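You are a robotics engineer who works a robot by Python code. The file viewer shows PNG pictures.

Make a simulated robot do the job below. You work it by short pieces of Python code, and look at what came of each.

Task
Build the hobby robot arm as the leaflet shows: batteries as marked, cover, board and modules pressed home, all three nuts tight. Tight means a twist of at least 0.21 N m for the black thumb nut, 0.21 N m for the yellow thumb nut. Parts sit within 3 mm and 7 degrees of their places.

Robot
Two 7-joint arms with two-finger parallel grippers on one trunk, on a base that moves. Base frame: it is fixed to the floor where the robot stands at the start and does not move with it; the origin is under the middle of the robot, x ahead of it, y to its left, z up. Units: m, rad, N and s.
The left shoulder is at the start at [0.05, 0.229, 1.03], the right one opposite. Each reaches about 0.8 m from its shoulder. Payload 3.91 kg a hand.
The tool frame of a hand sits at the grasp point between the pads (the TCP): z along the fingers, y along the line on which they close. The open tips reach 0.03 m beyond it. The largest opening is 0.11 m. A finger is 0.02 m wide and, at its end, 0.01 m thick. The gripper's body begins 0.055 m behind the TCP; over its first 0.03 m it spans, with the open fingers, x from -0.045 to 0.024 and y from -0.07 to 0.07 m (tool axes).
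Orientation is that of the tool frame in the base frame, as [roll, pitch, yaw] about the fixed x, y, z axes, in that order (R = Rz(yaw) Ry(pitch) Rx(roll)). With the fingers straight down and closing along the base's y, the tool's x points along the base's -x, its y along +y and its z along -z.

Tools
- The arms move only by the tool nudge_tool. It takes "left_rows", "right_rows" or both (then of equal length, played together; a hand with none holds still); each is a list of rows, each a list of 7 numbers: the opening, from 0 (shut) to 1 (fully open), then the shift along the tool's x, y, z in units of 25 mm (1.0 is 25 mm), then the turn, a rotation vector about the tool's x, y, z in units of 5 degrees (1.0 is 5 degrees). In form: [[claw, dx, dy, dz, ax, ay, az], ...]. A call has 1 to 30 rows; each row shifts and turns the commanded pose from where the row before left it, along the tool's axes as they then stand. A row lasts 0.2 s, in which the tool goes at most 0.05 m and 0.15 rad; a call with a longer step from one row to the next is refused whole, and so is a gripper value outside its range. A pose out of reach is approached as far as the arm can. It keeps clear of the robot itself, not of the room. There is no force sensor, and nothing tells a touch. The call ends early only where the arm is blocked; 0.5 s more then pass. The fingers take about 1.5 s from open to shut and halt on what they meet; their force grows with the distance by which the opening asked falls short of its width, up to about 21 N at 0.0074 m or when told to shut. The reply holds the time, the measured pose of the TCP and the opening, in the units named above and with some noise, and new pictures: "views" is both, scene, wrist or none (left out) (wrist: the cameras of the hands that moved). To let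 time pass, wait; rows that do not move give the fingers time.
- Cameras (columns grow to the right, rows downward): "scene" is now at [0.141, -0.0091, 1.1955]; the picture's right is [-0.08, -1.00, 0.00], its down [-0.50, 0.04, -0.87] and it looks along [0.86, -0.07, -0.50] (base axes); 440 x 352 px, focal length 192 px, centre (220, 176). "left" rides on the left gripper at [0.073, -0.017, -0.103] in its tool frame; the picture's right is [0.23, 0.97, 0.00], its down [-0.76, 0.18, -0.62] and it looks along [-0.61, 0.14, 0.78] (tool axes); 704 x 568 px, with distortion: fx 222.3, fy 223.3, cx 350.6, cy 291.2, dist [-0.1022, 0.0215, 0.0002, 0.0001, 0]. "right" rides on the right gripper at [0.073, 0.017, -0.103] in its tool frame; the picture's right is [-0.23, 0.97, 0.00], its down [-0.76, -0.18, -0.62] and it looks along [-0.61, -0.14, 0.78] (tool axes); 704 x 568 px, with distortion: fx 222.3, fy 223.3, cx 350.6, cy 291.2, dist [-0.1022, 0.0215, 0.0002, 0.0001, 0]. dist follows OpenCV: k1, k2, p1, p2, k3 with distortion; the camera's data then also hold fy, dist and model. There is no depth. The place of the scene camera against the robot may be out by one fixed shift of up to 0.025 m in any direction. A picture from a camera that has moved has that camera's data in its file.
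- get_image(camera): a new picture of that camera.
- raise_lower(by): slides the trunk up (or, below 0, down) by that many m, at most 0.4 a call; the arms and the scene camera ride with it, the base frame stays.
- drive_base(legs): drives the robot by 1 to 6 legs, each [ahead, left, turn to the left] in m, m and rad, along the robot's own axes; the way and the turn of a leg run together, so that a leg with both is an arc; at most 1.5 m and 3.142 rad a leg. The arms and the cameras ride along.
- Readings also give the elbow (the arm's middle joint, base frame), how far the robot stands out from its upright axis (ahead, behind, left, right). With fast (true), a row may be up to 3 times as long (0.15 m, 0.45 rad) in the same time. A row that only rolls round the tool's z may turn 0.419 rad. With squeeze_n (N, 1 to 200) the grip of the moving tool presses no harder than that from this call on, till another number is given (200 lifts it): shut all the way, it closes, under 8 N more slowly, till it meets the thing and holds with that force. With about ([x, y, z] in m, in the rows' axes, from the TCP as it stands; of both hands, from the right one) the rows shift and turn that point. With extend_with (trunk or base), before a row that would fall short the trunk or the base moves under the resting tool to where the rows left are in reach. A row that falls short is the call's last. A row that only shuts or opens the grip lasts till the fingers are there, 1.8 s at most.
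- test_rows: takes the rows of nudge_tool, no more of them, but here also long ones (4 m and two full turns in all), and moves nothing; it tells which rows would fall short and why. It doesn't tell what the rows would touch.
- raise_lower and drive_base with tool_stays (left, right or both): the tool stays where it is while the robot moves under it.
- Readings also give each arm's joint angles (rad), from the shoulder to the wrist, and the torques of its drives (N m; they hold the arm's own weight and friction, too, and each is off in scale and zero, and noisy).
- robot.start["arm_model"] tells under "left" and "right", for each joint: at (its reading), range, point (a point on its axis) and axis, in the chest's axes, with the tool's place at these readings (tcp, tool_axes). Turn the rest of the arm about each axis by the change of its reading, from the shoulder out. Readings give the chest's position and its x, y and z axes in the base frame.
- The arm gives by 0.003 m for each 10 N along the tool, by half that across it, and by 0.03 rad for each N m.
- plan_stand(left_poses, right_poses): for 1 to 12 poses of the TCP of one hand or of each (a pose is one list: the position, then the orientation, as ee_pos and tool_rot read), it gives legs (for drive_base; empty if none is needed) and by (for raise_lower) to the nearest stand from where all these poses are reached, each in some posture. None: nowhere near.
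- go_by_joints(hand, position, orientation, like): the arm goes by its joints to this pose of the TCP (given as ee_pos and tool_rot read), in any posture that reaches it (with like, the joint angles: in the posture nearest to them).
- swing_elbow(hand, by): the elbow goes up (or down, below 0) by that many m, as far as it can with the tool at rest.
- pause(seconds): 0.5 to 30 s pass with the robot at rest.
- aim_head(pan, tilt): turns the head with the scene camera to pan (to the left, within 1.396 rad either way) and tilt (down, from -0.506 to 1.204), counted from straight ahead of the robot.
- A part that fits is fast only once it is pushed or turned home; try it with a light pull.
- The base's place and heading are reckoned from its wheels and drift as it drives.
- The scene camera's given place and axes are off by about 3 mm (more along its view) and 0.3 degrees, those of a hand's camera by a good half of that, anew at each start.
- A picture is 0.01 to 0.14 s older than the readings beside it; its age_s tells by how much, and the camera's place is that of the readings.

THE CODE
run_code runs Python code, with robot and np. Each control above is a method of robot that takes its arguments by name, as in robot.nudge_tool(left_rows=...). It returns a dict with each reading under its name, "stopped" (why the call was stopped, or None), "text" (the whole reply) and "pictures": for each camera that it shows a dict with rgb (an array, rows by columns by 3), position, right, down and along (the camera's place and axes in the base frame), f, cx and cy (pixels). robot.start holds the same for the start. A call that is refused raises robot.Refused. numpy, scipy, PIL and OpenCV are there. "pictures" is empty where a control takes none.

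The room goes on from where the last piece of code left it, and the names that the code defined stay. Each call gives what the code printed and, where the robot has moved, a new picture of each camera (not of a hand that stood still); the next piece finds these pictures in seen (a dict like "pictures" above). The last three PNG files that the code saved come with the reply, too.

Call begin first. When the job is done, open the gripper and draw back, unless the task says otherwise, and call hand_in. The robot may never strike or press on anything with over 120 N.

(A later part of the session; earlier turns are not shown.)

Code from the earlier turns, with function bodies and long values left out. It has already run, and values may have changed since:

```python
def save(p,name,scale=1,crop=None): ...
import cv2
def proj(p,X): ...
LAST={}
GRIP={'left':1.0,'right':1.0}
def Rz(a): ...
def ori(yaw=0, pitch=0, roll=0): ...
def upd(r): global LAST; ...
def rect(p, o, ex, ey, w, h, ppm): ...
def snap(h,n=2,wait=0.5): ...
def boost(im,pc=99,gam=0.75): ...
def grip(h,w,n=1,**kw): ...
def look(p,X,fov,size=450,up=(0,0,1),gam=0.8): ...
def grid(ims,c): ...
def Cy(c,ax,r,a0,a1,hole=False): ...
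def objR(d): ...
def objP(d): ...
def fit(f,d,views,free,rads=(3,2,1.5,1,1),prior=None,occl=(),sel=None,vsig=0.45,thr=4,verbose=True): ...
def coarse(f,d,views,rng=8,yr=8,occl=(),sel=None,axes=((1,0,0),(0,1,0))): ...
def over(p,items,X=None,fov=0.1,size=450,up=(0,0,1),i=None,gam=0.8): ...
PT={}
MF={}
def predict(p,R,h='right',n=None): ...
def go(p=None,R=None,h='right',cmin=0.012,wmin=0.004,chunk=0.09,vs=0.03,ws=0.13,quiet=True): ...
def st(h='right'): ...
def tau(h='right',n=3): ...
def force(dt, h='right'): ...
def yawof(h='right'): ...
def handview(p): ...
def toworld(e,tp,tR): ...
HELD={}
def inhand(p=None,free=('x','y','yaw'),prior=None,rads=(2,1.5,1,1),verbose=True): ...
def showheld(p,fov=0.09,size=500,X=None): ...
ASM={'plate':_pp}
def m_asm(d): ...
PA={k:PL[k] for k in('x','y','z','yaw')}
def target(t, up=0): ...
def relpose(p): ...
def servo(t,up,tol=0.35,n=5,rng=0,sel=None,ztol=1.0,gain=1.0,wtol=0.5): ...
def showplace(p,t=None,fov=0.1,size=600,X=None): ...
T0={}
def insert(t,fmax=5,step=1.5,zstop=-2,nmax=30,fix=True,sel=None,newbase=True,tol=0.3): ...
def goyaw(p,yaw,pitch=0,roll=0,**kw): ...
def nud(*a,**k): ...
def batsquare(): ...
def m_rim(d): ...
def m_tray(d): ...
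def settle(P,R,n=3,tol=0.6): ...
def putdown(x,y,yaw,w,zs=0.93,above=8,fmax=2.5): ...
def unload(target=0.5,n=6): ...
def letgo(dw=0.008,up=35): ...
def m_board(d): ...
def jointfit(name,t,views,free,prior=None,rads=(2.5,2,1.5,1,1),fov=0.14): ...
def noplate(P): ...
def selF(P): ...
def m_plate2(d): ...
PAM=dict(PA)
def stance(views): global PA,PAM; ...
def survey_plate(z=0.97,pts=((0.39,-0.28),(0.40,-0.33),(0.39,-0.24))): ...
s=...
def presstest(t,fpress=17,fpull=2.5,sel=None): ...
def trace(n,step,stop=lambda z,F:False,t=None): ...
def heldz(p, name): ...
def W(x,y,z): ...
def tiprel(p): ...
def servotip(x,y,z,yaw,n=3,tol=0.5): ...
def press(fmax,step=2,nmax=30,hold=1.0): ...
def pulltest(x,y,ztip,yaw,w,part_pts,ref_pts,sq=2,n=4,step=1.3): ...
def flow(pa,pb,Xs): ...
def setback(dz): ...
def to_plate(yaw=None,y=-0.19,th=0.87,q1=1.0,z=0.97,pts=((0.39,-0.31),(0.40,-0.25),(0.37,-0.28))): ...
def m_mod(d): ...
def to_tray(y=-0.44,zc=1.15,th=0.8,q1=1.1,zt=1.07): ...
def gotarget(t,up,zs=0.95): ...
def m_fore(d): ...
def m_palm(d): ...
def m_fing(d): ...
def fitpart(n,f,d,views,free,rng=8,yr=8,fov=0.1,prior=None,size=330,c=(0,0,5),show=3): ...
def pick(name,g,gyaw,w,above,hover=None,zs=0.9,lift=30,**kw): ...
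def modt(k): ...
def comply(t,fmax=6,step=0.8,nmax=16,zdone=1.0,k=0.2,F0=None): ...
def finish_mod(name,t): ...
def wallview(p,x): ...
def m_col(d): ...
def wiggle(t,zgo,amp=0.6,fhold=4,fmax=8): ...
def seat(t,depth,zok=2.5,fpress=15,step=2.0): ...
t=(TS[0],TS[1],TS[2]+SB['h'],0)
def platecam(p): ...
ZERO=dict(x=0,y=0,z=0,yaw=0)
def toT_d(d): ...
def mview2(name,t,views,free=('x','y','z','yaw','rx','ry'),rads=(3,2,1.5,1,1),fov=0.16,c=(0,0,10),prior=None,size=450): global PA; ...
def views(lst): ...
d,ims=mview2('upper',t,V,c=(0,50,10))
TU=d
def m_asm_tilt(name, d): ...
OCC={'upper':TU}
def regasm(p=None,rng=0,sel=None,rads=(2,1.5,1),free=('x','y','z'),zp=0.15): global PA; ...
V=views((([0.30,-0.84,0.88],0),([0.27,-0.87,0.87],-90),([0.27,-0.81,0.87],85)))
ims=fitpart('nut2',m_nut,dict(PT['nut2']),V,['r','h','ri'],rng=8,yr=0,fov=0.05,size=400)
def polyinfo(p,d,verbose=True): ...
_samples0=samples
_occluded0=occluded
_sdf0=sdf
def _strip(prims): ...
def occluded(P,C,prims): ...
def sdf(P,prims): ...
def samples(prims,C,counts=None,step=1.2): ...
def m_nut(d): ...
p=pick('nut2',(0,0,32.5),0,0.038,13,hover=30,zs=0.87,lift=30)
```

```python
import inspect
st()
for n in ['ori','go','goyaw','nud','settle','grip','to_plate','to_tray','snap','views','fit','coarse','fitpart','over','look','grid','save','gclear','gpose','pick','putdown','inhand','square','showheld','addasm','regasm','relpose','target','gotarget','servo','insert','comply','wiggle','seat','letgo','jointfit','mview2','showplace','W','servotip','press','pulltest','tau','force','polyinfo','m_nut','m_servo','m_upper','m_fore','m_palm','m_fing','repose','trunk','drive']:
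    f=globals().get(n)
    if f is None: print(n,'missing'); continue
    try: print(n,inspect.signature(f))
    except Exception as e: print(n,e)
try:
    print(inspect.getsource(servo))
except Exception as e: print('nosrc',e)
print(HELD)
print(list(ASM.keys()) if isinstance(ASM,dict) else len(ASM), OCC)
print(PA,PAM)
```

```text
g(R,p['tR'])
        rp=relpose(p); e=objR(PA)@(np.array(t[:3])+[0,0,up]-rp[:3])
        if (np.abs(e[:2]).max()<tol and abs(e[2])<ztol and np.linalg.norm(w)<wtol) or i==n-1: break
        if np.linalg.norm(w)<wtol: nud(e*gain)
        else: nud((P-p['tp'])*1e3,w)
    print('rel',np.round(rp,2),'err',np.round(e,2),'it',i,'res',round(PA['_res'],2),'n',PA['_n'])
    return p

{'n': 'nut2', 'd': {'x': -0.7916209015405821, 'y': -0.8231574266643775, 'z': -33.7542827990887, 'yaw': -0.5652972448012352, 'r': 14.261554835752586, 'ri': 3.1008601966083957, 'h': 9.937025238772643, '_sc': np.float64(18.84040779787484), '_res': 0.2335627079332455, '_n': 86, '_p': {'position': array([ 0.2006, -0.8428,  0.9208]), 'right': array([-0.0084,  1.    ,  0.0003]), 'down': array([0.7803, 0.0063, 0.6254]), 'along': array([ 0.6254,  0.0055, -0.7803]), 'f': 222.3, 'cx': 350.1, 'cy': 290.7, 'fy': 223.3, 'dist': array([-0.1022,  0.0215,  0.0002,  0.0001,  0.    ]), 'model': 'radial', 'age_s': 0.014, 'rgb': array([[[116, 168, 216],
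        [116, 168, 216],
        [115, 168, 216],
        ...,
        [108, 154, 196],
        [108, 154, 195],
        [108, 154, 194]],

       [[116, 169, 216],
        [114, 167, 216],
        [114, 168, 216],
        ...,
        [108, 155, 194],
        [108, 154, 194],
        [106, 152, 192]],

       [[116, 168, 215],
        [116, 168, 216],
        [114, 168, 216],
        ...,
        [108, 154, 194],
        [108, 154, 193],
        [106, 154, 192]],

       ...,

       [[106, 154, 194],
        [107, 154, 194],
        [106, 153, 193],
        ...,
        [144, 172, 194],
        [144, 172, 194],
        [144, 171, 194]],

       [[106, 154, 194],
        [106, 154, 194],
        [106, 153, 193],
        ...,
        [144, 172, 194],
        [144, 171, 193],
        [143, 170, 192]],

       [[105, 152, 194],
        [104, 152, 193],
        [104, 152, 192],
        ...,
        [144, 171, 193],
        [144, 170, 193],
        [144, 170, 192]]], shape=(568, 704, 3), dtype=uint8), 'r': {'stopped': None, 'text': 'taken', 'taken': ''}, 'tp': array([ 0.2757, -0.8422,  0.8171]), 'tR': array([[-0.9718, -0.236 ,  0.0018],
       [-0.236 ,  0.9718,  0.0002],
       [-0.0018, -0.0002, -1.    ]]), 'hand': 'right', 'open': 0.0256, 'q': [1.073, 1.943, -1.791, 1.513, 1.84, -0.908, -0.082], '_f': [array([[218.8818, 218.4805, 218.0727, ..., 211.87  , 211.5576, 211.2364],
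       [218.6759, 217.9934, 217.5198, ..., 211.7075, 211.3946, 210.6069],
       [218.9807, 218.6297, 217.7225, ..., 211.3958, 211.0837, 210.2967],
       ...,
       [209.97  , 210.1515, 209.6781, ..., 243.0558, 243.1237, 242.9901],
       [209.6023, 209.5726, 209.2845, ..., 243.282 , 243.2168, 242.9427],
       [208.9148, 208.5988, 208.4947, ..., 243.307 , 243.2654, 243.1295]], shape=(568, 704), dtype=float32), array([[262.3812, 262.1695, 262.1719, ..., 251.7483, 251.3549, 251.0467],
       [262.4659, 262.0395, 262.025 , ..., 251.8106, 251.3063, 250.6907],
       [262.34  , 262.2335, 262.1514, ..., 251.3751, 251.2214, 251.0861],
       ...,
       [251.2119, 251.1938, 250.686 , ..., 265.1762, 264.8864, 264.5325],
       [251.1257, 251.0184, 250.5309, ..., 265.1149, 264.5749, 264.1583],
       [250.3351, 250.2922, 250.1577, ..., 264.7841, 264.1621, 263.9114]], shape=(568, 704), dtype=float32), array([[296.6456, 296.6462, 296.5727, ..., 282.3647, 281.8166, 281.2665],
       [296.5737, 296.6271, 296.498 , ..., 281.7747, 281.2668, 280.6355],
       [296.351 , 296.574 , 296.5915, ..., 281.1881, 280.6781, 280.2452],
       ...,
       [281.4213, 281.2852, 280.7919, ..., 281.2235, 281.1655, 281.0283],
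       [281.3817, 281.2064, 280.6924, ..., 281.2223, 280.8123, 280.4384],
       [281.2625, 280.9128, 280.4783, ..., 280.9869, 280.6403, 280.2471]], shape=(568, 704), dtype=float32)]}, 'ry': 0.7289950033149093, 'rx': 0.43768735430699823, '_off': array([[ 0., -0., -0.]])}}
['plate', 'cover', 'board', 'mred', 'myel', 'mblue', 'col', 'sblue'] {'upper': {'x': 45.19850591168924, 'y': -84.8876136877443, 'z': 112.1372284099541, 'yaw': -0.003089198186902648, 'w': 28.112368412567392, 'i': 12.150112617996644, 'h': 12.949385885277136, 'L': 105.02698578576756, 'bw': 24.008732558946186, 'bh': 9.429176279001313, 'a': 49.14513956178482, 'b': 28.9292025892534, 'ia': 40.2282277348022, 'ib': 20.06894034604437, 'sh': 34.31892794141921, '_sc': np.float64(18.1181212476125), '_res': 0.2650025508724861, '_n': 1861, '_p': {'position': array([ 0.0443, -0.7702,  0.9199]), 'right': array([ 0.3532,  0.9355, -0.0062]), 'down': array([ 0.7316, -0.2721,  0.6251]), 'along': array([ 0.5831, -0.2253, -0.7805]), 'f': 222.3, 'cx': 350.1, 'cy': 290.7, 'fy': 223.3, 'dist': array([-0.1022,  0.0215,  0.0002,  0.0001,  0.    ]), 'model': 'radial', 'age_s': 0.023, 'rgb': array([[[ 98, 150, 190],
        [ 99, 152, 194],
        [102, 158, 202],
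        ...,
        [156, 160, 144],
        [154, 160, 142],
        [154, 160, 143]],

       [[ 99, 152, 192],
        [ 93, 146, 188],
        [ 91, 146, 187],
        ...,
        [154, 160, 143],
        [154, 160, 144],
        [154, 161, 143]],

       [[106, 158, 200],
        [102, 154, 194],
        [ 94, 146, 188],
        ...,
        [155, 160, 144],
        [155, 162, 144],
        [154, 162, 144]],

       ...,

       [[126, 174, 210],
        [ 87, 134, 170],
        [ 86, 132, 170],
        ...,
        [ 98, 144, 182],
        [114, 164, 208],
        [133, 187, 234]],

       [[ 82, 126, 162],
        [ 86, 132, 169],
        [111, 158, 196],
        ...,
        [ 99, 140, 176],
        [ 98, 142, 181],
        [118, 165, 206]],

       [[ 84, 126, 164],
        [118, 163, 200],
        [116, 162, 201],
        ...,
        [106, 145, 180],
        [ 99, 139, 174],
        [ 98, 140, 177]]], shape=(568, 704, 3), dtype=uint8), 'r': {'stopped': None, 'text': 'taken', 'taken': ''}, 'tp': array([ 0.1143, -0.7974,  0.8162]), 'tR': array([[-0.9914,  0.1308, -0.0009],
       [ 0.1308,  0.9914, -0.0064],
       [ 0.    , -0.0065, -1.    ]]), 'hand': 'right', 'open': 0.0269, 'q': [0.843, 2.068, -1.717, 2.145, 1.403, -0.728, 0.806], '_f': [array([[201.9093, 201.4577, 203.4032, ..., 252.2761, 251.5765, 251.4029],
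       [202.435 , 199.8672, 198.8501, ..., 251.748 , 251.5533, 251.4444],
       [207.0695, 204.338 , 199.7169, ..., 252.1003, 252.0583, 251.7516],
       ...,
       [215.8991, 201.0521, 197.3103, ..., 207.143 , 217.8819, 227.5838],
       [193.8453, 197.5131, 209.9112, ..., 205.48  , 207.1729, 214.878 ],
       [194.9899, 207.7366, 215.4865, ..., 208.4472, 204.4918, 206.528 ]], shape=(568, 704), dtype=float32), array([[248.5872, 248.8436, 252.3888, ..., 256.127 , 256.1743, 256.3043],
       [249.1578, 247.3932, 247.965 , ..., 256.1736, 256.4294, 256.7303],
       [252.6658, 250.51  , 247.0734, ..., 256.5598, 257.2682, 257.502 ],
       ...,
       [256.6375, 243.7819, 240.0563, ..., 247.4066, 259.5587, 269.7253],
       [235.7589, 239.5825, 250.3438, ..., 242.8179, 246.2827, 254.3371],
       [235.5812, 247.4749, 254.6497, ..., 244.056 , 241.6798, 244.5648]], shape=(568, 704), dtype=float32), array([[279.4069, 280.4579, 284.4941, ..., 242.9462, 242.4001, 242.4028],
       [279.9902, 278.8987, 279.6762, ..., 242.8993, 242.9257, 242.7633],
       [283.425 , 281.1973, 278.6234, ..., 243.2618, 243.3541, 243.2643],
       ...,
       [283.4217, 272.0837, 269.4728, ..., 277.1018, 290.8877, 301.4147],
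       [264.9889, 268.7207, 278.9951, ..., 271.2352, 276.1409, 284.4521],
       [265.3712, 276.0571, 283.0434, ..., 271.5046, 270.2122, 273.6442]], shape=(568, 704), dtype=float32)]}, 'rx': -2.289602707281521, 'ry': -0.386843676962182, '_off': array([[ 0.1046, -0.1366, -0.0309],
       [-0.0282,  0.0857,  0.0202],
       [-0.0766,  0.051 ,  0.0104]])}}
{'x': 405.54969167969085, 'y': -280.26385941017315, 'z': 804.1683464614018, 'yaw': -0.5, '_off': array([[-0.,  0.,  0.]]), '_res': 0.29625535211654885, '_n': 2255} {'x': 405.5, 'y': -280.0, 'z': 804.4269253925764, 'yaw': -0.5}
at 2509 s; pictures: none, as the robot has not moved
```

```python
r=to_plate(yaw=15,y=-0.28,z=1.02)
st()
p=inhand(free=('x','y'))
print({k:round(float(v),2) for k,v in HELD['d'].items() if not k.startswith('_')})
print({k:round(float(v),2) for k,v in PAM.items() if not k.startswith('_')})
```

```text
base [-0.2747 -0.2848  0.8713] chest z 1.2793
stance [ 406.77 -284.19  803.1    -0.58    0.28] sd [0.7  0.34 0.55 0.04 0.  ]
p [ 369.3 -276.8 1019. ] yaw 15.2 q [ 0.92  1.35 -1.01  1.57  1.44 -1.49  0.8 ] clr [0.068 0.128] open 0.0255
x=-1.05(0.13) y=-0.81(0.18) n 80 res 0.26
{'x': -1.05, 'y': -0.81, 'z': -33.75, 'yaw': -0.57, 'r': 14.26, 'ri': 3.1, 'h': 9.94, 'ry': 0.73, 'rx': 0.44}
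{'x': 405.5, 'y': -280.0, 'z': 803.1, 'yaw': -0.5}
at 2523 s; pictures: scene, right, left
```

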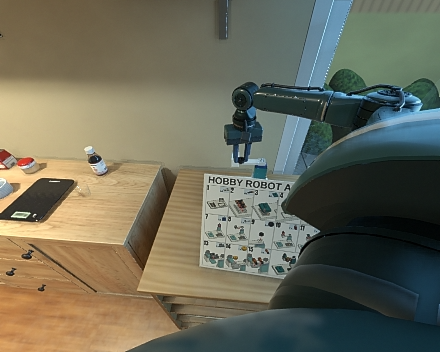

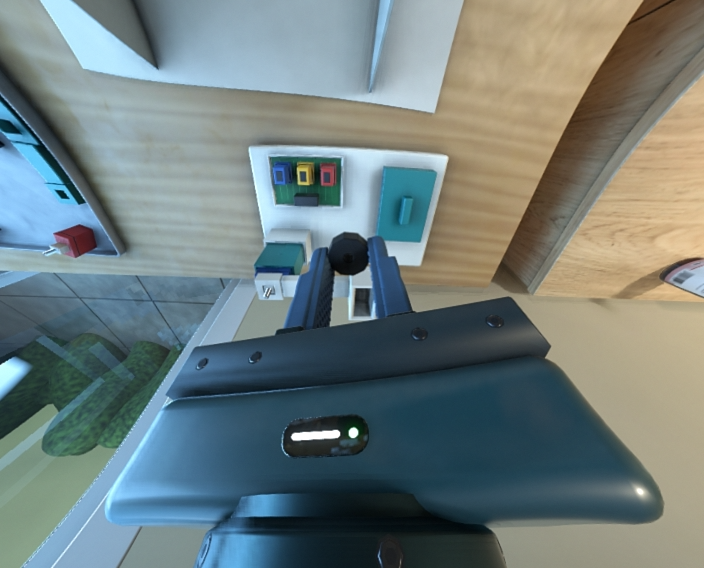

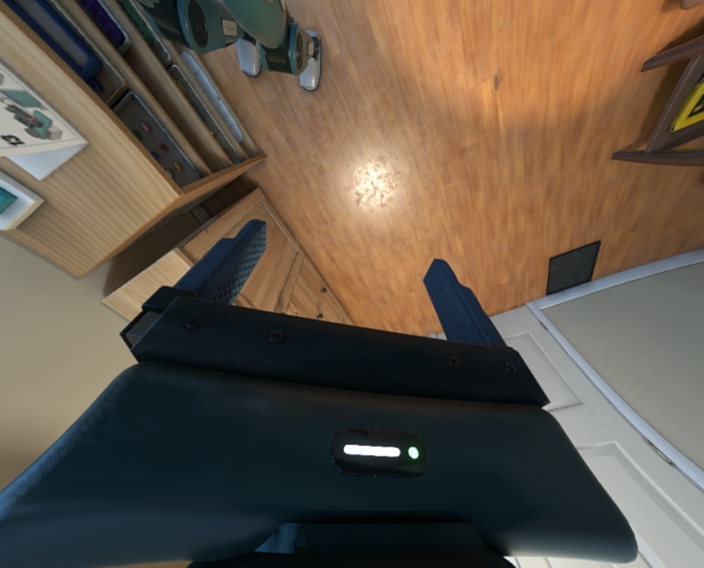

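```python
S1=(44.6,-84.7)
Pst=W(S1[0],S1[1],138)
print('stud top',Pst)
goyaw([Pst[0],Pst[1],1.01],15); st()
for yw in (130,120,100,90,45,0,-45,-90,-110,-120,-130):
    cl,mg,em,q=predict(Pst+[0,0,0.022],ori(yw),'right'); print(yw,np.round(cl,3),round(mg,2),round(em,4),np.round(q,2))
p=regasm()
a=showheld(p,fov=0.06,size=500); b=showplace(p,(S1[0],S1[1],125),fov=0.12,size=500)
save(grid([a,b],2),'a.png')
print(robot.start['arm_model']['right'].keys() if isinstance(robot.start['arm_model']['right'],dict) else type(robot.start['arm_model']['right']))
```

```text
stud top [ 0.4494 -0.3651  0.9411]
p [ 448.3 -364.2 1010.3] yaw 15.1 q [ 0.88  1.38 -0.98  1.21  1.49 -1.44  0.41] clr [0.126 0.048] open 0.0255
130 [0.116 0.028] 0.58 0.0 [ 0.83  1.33 -1.04  1.15  1.5  -1.33 -1.62]
120 [0.116 0.028] 0.58 0.0 [ 0.83  1.33 -1.03  1.15  1.5  -1.33 -1.44]
100 [0.116 0.028] 0.58 0.0 [ 0.82  1.33 -1.03  1.15  1.5  -1.33 -1.09]
90 [0.116 0.028] 0.58 0.0 [ 0.82  1.33 -1.03  1.15  1.5  -1.33 -0.92]
45 [0.115 0.029] 0.59 0.0 [ 0.82  1.33 -1.02  1.15  1.5  -1.33 -0.13]
0 [0.109 0.054] 0.6 0.0 [ 0.81  1.33 -1.02  1.15  1.5  -1.33  0.65]
-45 [0.115 0.029] 0.58 0.0 [ 0.81  1.33 -1.01  1.15  1.49 -1.33  1.44]
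-90 [0.114 0.028] 0.58 0.0 [ 0.8   1.33 -1.    1.15  1.49 -1.34  2.22]
-110 [0.114 0.028] 0.43 0.0 [ 0.8   1.33 -1.    1.15  1.49 -1.34  2.57]
-120 [0.114 0.021] 0.26 0.0 [ 0.8   1.33 -1.    1.15  1.49 -1.34  2.75]
-130 [0.114 0.011] 0.08 0.0 [ 0.8   1.33 -0.99  1.15  1.49 -1.34  2.92]
dict_keys(['at', 'range', 'point', 'axis', 'slides', 'tcp', 'tool_axes'])
at 2525 s; pictures: scene, right, a.png
```

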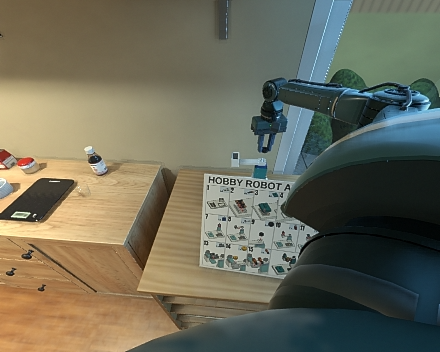

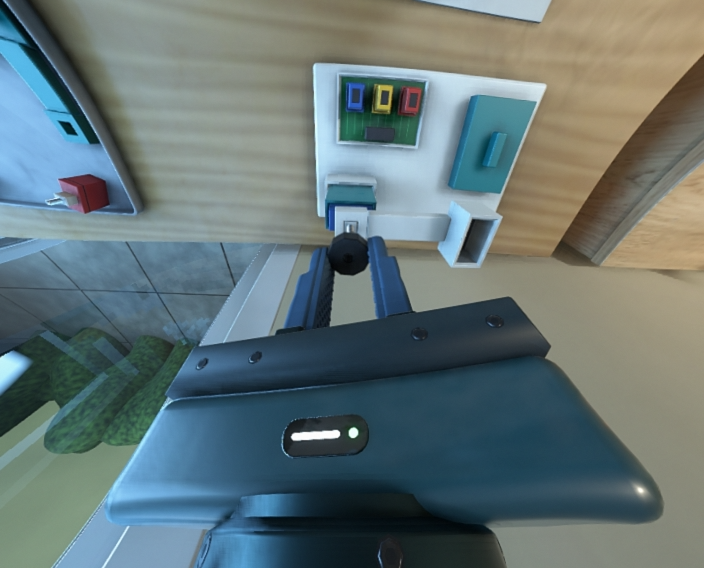

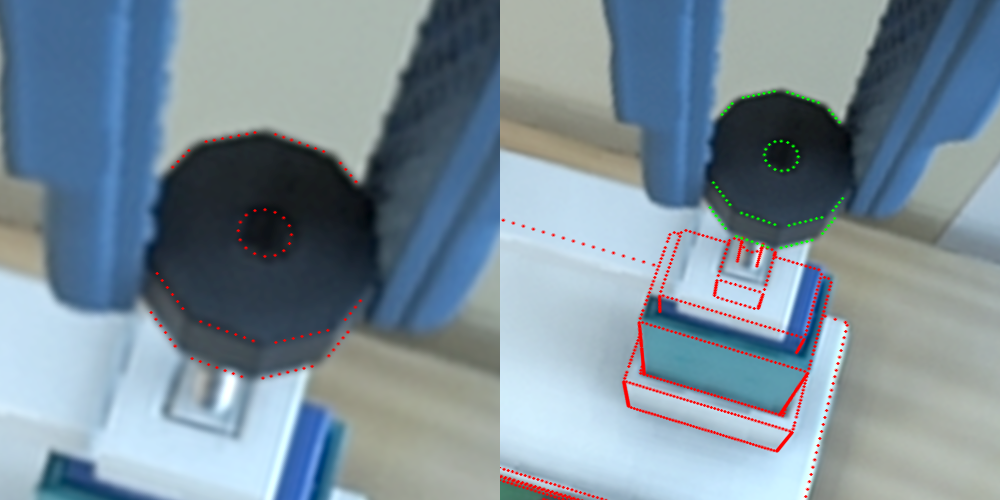

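```python
HELD['d'].update(rx=0,ry=0,yaw=0.0)
tN=(44.55,-84.7,124,110)
P,R=target(tN,30); goyaw([P[0],P[1],1.01],110); go(P,R); 
p=servo(tN,22,gain=0.7,n=5); st()
q=inhand(p,free=('x','y'))
a=showheld(p,fov=0.06,size=500); b=showplace(p,(S1[0],S1[1],128),fov=0.08,size=500); c=look(p,W(S1[0],S1[1],135),0.08,500,up=-p['tR'][:,0])
save(grid([a,b,c],3),'a.png')
```

```text
rel [ 44.85 -84.74 145.87 109.78   0.32  -0.15] err [-0.3   0.05  0.13] it 4 res 0.33 n 1908
p [ 447.7 -362.6  983.9] yaw 109.2 q [ 0.83  1.35 -0.99  1.18  1.48 -1.37 -1.24] clr [0.125 0.037] open 0.0255
x=-1.00(0.13) y=-0.77(0.16) n 78 res 0.19
at 2533 s; pictures: scene, right, a.png
```

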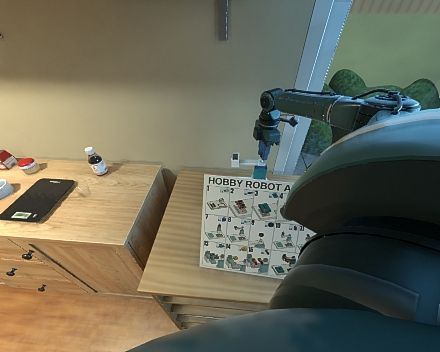

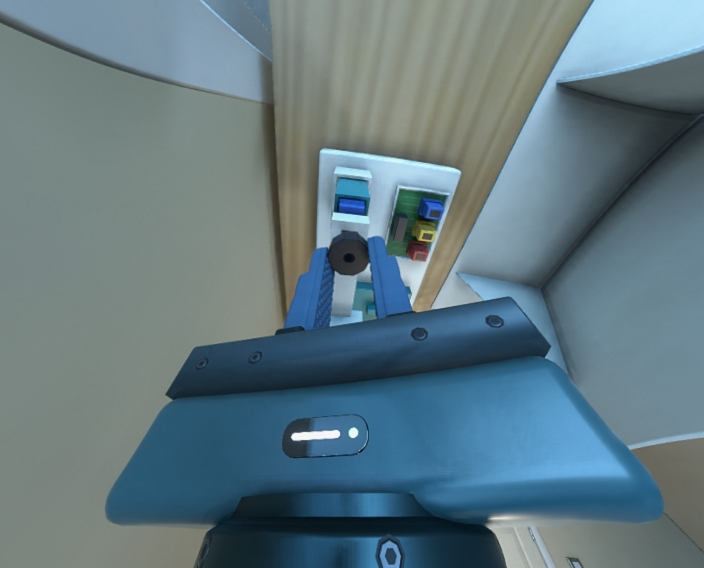

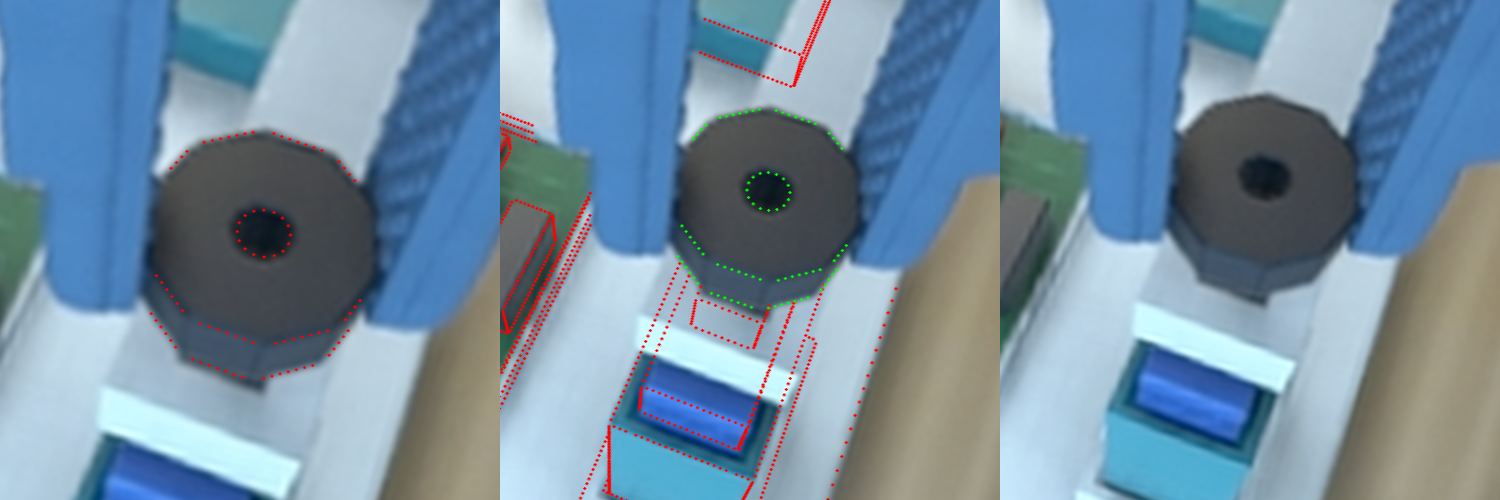

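```python
p=servo(tN,18,gain=0.7,n=4)
p=insert(tN,fmax=3.5,step=1.0,zstop=0.5,nmax=20)
b=showplace(p,(S1[0],S1[1],128),fov=0.08,size=500); c=look(p,W(S1[0],S1[1],135),0.08,500,up=-p['tR'][:,0])
save(grid([b,c],2),'a.png'); print(T0['t'],tau())
```

```text
rel [ 44.78 -84.67 142.36 109.8    0.35  -0.16] err [-0.23 -0.03 -0.36] it 2 res 0.34 n 1935
z16.3(0.2,-0.0)F-0.1 z15.4(0.2,-0.1)F-0.4 z14.2(0.2,0.1)F-0.1 z13.9(0.1,0.3)F0.7 z13.7(0.1,0.1)F3.2 z12.5(0.1,-0.2)F0.7 z10.4(0.2,-0.3)F0.6 z9.5(0.0,-0.4)F-0.2 z7.9(-0.0,-0.1)F0.4 z7.6(0.1,-0.4)F0.2 z7.2(0.2,-0.2)F-0.1 z6.1(-0.1,0.2)F-0.6 z5.9(-0.0,0.3)F1.9 z5.8(-0.1,0.4)F3.6
F [-0.5 -2.4 -3.6] M [ 0.02 -0.11  0.01] rel [ 44.48 -84.34 129.78 109.85   0.27  -0.29] open 0.0252
[ 7.6967  8.5067  6.09    0.92   -0.1367 -0.0567 -0.01  ] [ 6.0067  8.7833  4.4533  0.2833 -0.48   -0.3167 -0.0167]
at 2559 s; pictures: scene, right, a.png
```

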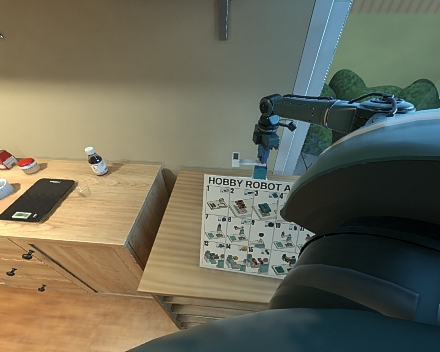

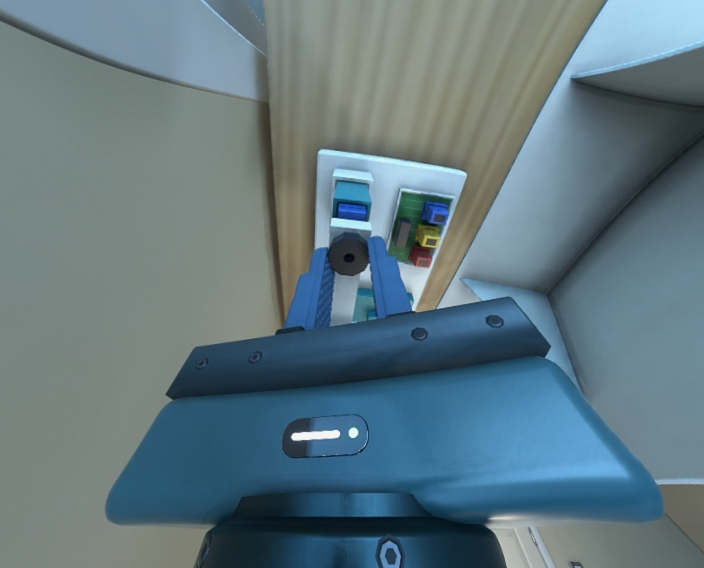

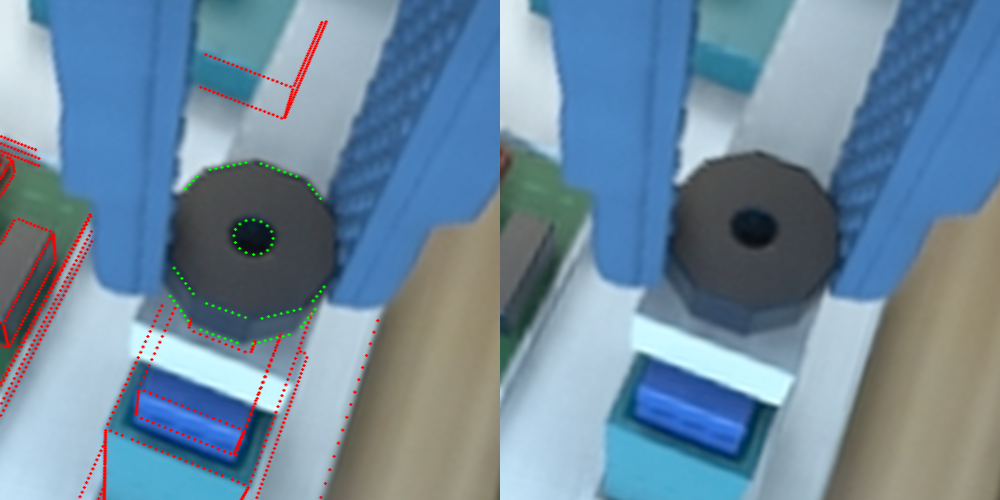

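```python
def turn(dpsi,dz=0,lat=(0,0),c=None):
    c=np.array([HELD['d']['x'],0.5*HELD['d']['y'],0]) if c is None else np.array(c,float)
    y0=yawof(); d=(Rz(y0)-Rz(y0+dpsi))@c
    return nud(d+[lat[0],lat[1],dz],(0,0,dpsi))
def screw(t,n,step=12,fz=3.0,tmax=0.15,ymin=-110,vis=True):
    F,M=force(tau(n=2)-T0['t']); e=np.zeros(3)
    for i in range(n):
        if yawof()-step<ymin-1: break
        dz=float(np.clip((-F[2]-fz)/2.4*0.5,-0.6,0.6))
        lat=-np.clip(np.where(np.abs(F[:2])>2.0,F[:2]*0.08,0),-0.4,0.4)
        turn(-step,dz,lat); t7a=LAST['right_joint torques'][6]
        p=regasm(); rp=relpose(p); tq=tau(n=3); F,M=force(tq-T0['t']); e=rp[:3]-np.array(t[:3])
        print(f'yaw {yawof():.1f} e({e[0]:.1f},{e[1]:.1f},{e[2]:.1f}) F({F[0]:.1f},{F[1]:.1f},{-F[2]:.1f}) t7 {t7a:.2f} {tq[6]:.3f} op {LAST["right_opening"]*1e3:.1f} dz {dz:.1f} res {PA["_res"]:.2f}')
        if abs(tq[6]-T0['t'][6])>tmax or -F[2]>12 or np.abs(F[:2]).max()>10: break
    return p
p=screw(tN,9)
b=showplace(p,(S1[0],S1[1],128),fov=0.08,size=500); c=look(p,W(S1[0],S1[1],135),0.08,500,up=-p['tR'][:,0])
save(grid([b,c],2),'a.png')
```

```text
yaw 97.4 e(0.0,0.6,4.9) F(-0.2,-1.5,3.5) t7 0.05 0.010 op 25.2 dz 0.1 res 0.32
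yaw 85.7 e(0.0,0.3,5.3) F(-0.8,-2.3,3.2) t7 -0.05 -0.003 op 25.2 dz 0.1 res 0.35
yaw 73.4 e(0.2,0.2,5.2) F(-1.9,-3.4,1.9) t7 0.01 -0.013 op 25.2 dz 0.0 res 0.37
yaw 61.5 e(0.1,0.6,4.8) F(-3.7,-2.6,3.5) t7 0.04 -0.007 op 25.2 dz -0.2 res 0.35
yaw 49.7 e(0.6,0.5,5.3) F(-2.3,-1.3,2.1) t7 0.06 0.007 op 25.2 dz 0.1 res 0.39
yaw 37.6 e(0.8,0.6,5.0) F(-2.4,0.1,4.8) t7 -0.06 -0.003 op 25.2 dz -0.2 res 0.37
yaw 25.7 e(0.6,0.3,5.2) F(-2.3,0.3,3.2) t7 0.03 0.023 op 25.2 dz 0.4 res 0.37
yaw 13.4 e(1.1,-0.3,5.4) F(-3.1,-0.0,4.0) t7 -0.03 0.020 op 25.2 dz 0.0 res 0.39
yaw 1.8 e(0.9,0.1,4.9) F(-2.3,0.7,2.8) t7 0.04 0.013 op 25.2 dz 0.2 res 0.34
at 2582 s; pictures: scene, right, a.png
```

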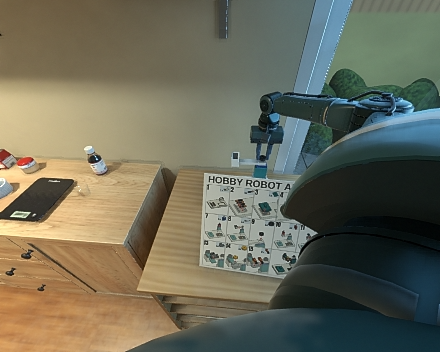

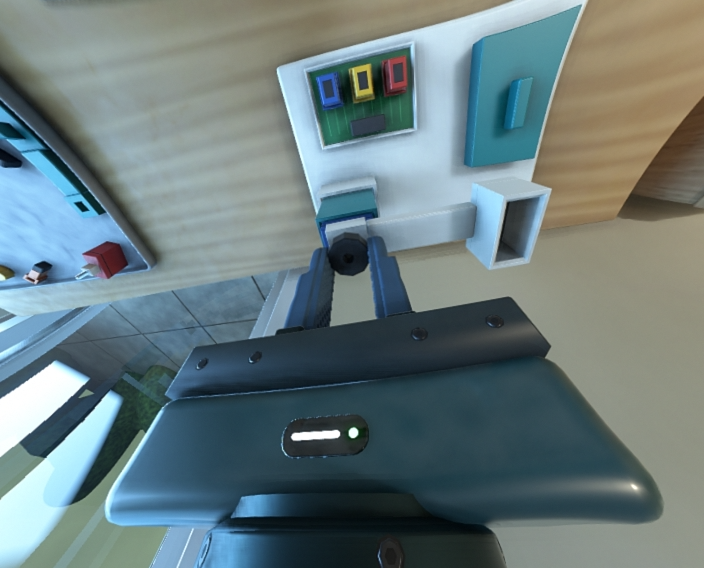

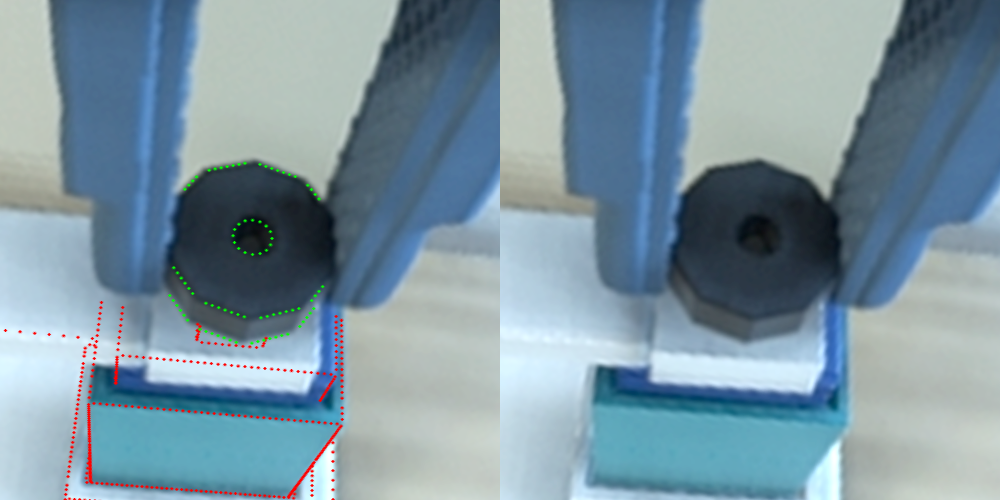

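```python
p=screw(tN,9)
b=showplace(p,(S1[0],S1[1],128),fov=0.08,size=500); c=look(p,W(S1[0],S1[1],135),0.08,500,up=-p['tR'][:,0])
save(grid([b,c],2),'a.png'); st()
```

```text
yaw -10.7 e(1.1,0.0,5.1) F(-1.3,1.5,2.9) t7 0.03 0.017 op 25.2 dz -0.0 res 0.36
yaw -22.4 e(1.2,0.4,5.4) F(-1.6,1.6,3.1) t7 -0.04 -0.017 op 25.2 dz -0.0 res 0.38
yaw -34.7 e(0.8,-0.0,5.8) F(-2.9,1.7,2.8) t7 0.02 0.010 op 25.2 dz 0.0 res 0.37
yaw -46.9 e(0.8,-0.4,4.9) F(-1.6,2.0,2.6) t7 0.03 0.010 op 25.2 dz -0.0 res 0.36
yaw -58.6 e(0.8,-0.3,5.5) F(-0.6,2.1,2.8) t7 0.04 0.020 op 25.2 dz -0.1 res 0.36
yaw -70.5 e(0.6,-0.4,4.9) F(-1.7,1.4,2.6) t7 0.02 0.020 op 25.2 dz -0.0 res 0.34
yaw -82.8 e(0.3,-1.0,4.5) F(-0.9,2.1,4.5) t7 0.04 0.017 op 25.2 dz -0.1 res 0.38
yaw -94.7 e(0.6,-0.7,4.9) F(-1.1,1.9,2.7) t7 0.02 0.010 op 25.2 dz 0.3 res 0.37
yaw -106.6 e(0.5,-0.2,5.0) F(-1.2,3.2,2.8) t7 0.02 0.013 op 25.2 dz -0.1 res 0.34
p [ 450.1 -366.4  966.4] yaw -106.6 q [ 0.82  1.32 -1.    1.12  1.49 -1.36  2.49] clr [0.115 0.033] open 0.0252
at 2604 s; pictures: scene, right, a.png
```

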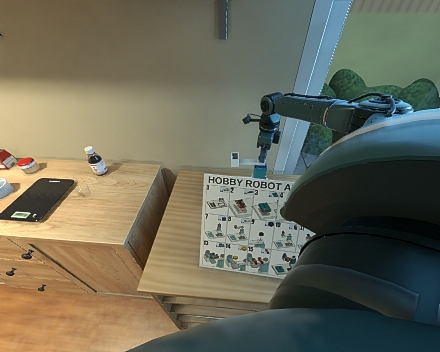

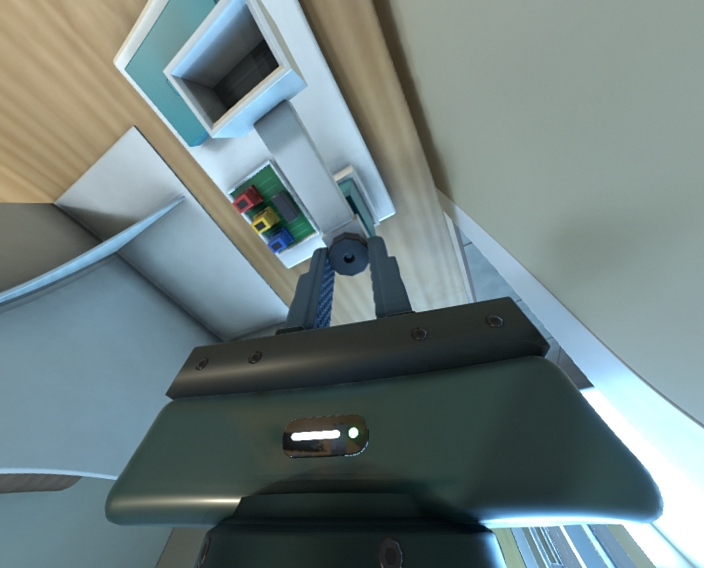

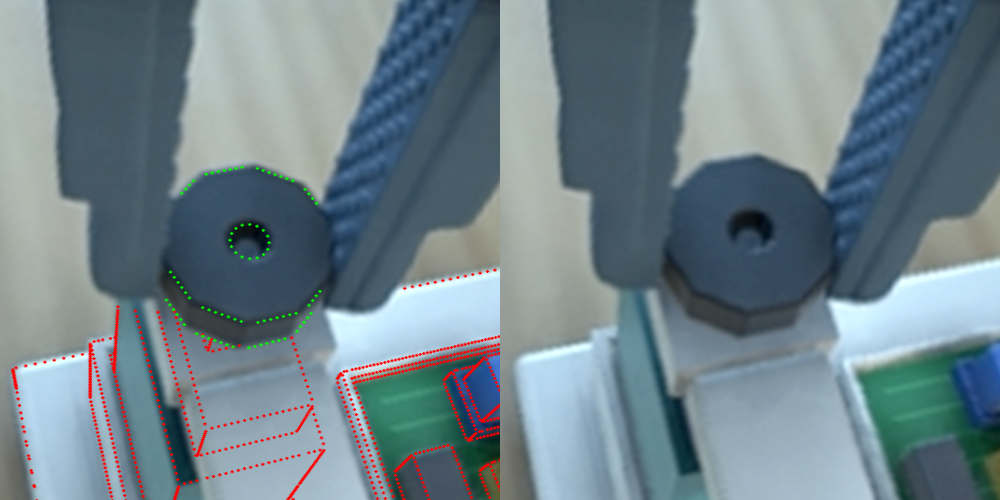

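```python
print(GRIP)
def regrip(t,zn,back=216,wopen=0.036,sq=200):
    print('F at release',np.round(unload(),1)); grip('right',wopen); upd(robot.pause(seconds=0.5))
    y0=yawof()
    k=int(np.ceil(back/72))
    for i in range(k): turn(back/k)
    t2=(t[0],t[1],t[2],y0+back-PA['yaw'])
    p=servo(t2,zn,gain=0.7,n=4,tol=0.4,ztol=0.6)
    nud((0,0,0.8)); nud((0,0,-0.8)); T0['t']=tau(n=4)
    grip('right',0.0,squeeze_n=sq); upd(robot.pause(seconds=1.0))
    F,M=force(tau(n=3)-T0['t']); print('closed',LAST['right_opening'],'F',np.round(F,1),'M',np.round(M,2))
    return p
p=regrip(tN,4.9)
p=snap('right')
b=showplace(p,(S1[0],S1[1],128),fov=0.08,size=500); c=look(p,W(S1[0],S1[1],135),0.08,500,up=-p['tR'][:,0])
save(grid([b,c],2),'a.png'); st()
```

```text
{'left': 1.0, 'right': 0.0}
F at release [-2.2  2.1 -0.8]
rel [ 44.92 -84.45 128.84 110.13  -0.1    0.03] err [-0.37 -0.24  0.06] it 2 res 0.33 n 1750
closed 0.0266 F [-1.   0.1  0.6] M [-0.06 -0.14 -0.01]
p [ 448.3 -364.1  966.9] yaw 109.6 q [ 0.86  1.34 -1.07  1.15  1.51 -1.33 -1.26] clr [0.118 0.038] open 0.0266
at 2623 s; pictures: scene, right, a.png
```

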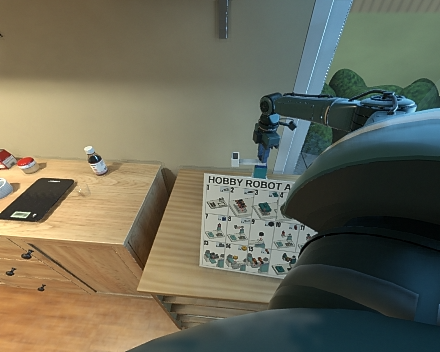

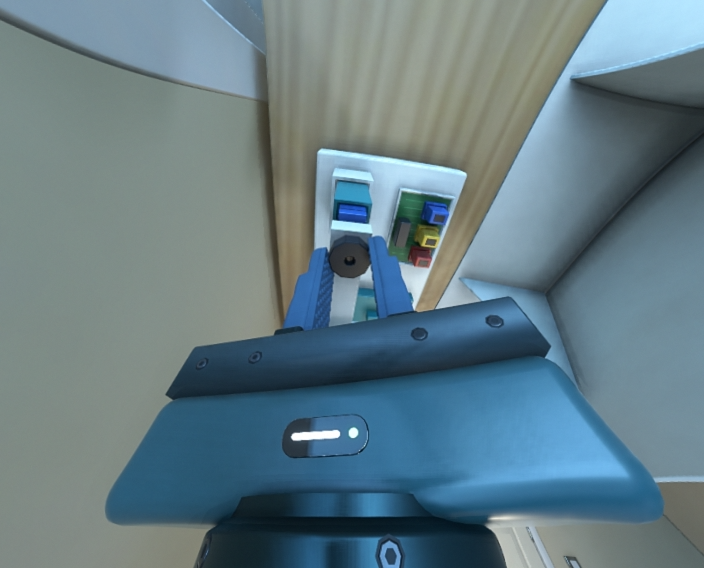

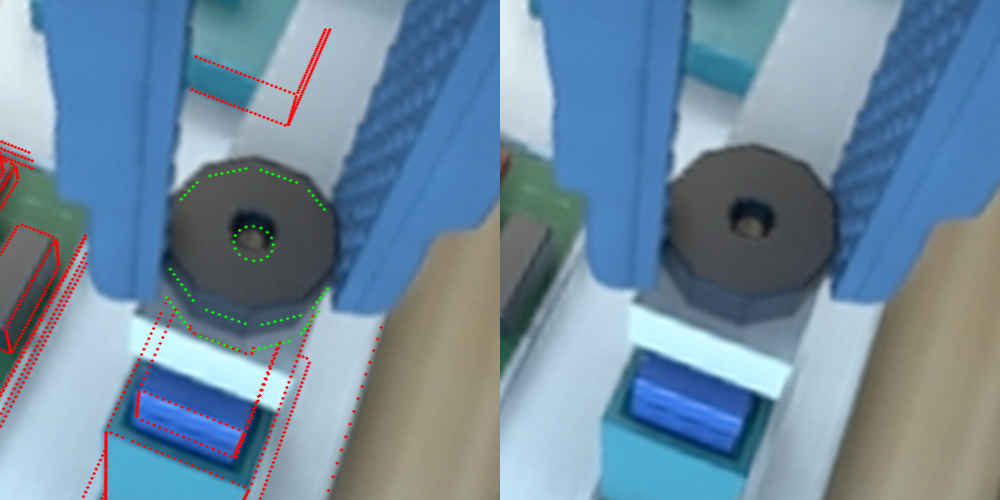

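```python
p=regasm()
print('rel',np.round(relpose(p),2))
d0=dict(HELD['d'])
d1=fit(MF['nut2'],d0,[handview(p)],['x','y','yaw'],rads=(4,3,2,1.5,1,1),prior=dict(x=5,y=2,yaw=8))
d2=fit(MF['nut2'],d1,[handview(p)],['x','y','z','yaw','rx','ry'],rads=(2,1.5,1,1),prior=dict(x=5,y=2,z=5,yaw=8,rx=5,ry=5))
out,im=polyinfo(p,toworld(d1,p['tp'],p['tR']))
X=W(S1[0],S1[1],128)
a=over(p,[(m_asm,PA),(MF['nut2'],toworld(d1,p['tp'],p['tR'])),(MF['upper'],toT_d(OCC['upper']))],X=X,fov=0.07,size=720,up=-p['tR'][:,0])
save(grid([a,boost(im,99.5,0.7)],2),'a.png')
```

```text
rel [ 45.15 -84.71 129.47 110.13  -0.09   0.02]
x=-2.96(0.17) y=0.20(0.22) yaw=-0.43(3.69) n 38 res 0.24
x=-2.72(0.89) y=-0.28(0.58) z=-30.62(1.77) yaw=-1.64(3.47) rx=-2.57(2.48) ry=-6.08(1.67) n 58 res 0.19
{8: (0.32, -19.0), 10: (0.28, -10.3), 12: (0.33, -9.3), 14: (0.16, 10.9), 16: (0.48, -4.2)}
at 2624 s; pictures: scene, a.png
```

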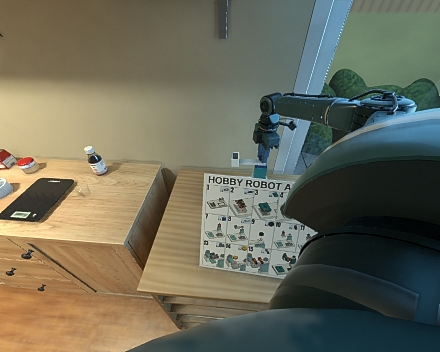

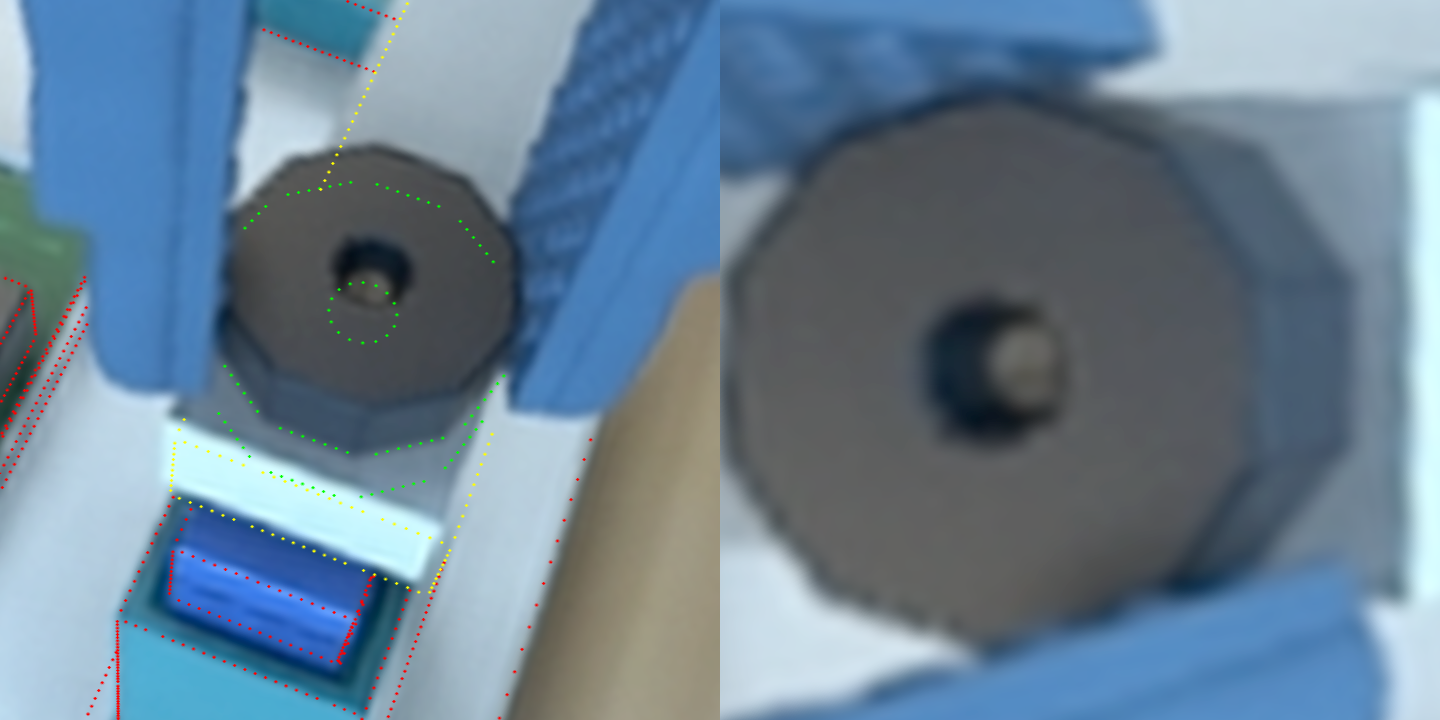

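```python
q=platecam(p)
d0=dict(HELD['d']); d0['x']=1.5
d1=fit(MF['nut2'],d0,[handview(p)],['x','y','yaw'],rads=(2,1.5,1,1),prior=dict(x=5,y=2,yaw=8))
d2=fit(MF['nut2'],d1,[handview(p)],['x','y','z','yaw','rx','ry'],rads=(2,1.5,1,1),prior=dict(x=5,y=2,z=5,yaw=8,rx=5,ry=5))
HELD['d']=d1; p=regasm(p); print('rel',np.round(relpose(p),2))
X=objP(PA)+objR(PA)@np.array([S1[0],S1[1],128])*1e-3
a=over(p,[(m_asm,PA),(MF['nut2'],toworld(d1,p['tp'],p['tR'])),(MF['upper'],toT_d(OCC['upper']))],X=X,fov=0.07,size=720,up=-p['tR'][:,0])
for z in (124,131,138.2):
    u=proj(a,(objP(PA)+objR(PA)@np.array([S1[0],S1[1],z])*1e-3)[None])[0]; cv2.circle(a['rgb'],(int(u[0]),int(u[1])),3,(255,0,255),-1)
b=over(p,[(m_asm,PA),(MF['upper'],toT_d(OCC['upper']))],X=X,fov=0.25,size=720,up=-p['tR'][:,0])
save(grid([a,b],2),'a.png')
print({k:round(float(v),2) for k,v in PA.items() if k in 'x y z yaw'.split()})
s=snap('scene'); save(look(s,W(45,-30,110),0.3,700),'b.png')
```

```text
x=1.38(0.12) y=-0.98(0.16) yaw=-2.36(2.78) n 88 res 0.21
x=0.84(0.61) y=-0.60(0.29) z=-32.80(0.97) yaw=-1.35(2.75) rx=3.14(1.72) ry=0.19(1.31) n 87 res 0.13
rel [ 44.52 -82.4  129.47 107.77  -0.09   0.02]
Traceback (most recent call last):
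  File "code124", line 9, in <module>
    u=proj(a,(objP(PA)+objR(PA)@np.array([S1[0],S1[1],z])*1e-3)[None])[0]; cv2.circle(a['rgb'],(int(u[0]),int(u[1])),3,(255,0,255),-1)
                                                                                                    ~^^^
IndexError: invalid index to scalar variable.
at 2624 s; pictures: none, as the robot has not moved
```

```python
for z in (124,131,138.2):
    u=np.ravel(proj(a,(objP(PA)+objR(PA)@np.array([S1[0],S1[1],z])*1e-3))); cv2.circle(a['rgb'],(int(u[0]),int(u[1])),3,(255,0,255),-1)
b=over(p,[(m_asm,PA),(MF['upper'],toT_d(OCC['upper']))],X=X,fov=0.25,size=720,up=-p['tR'][:,0])
save(grid([a,b],2),'a.png')
print({k:round(float(v),2) for k,v in PA.items() if k in 'x y z yaw'.split()})
s=snap('scene'); save(look(s,W(45,-30,110),0.3,700),'b.png')
```

```text
{'x': 404.35, 'y': -279.36, 'z': 803.53, 'yaw': -0.5}
at 2624 s; pictures: scene, a.png, b.png
```

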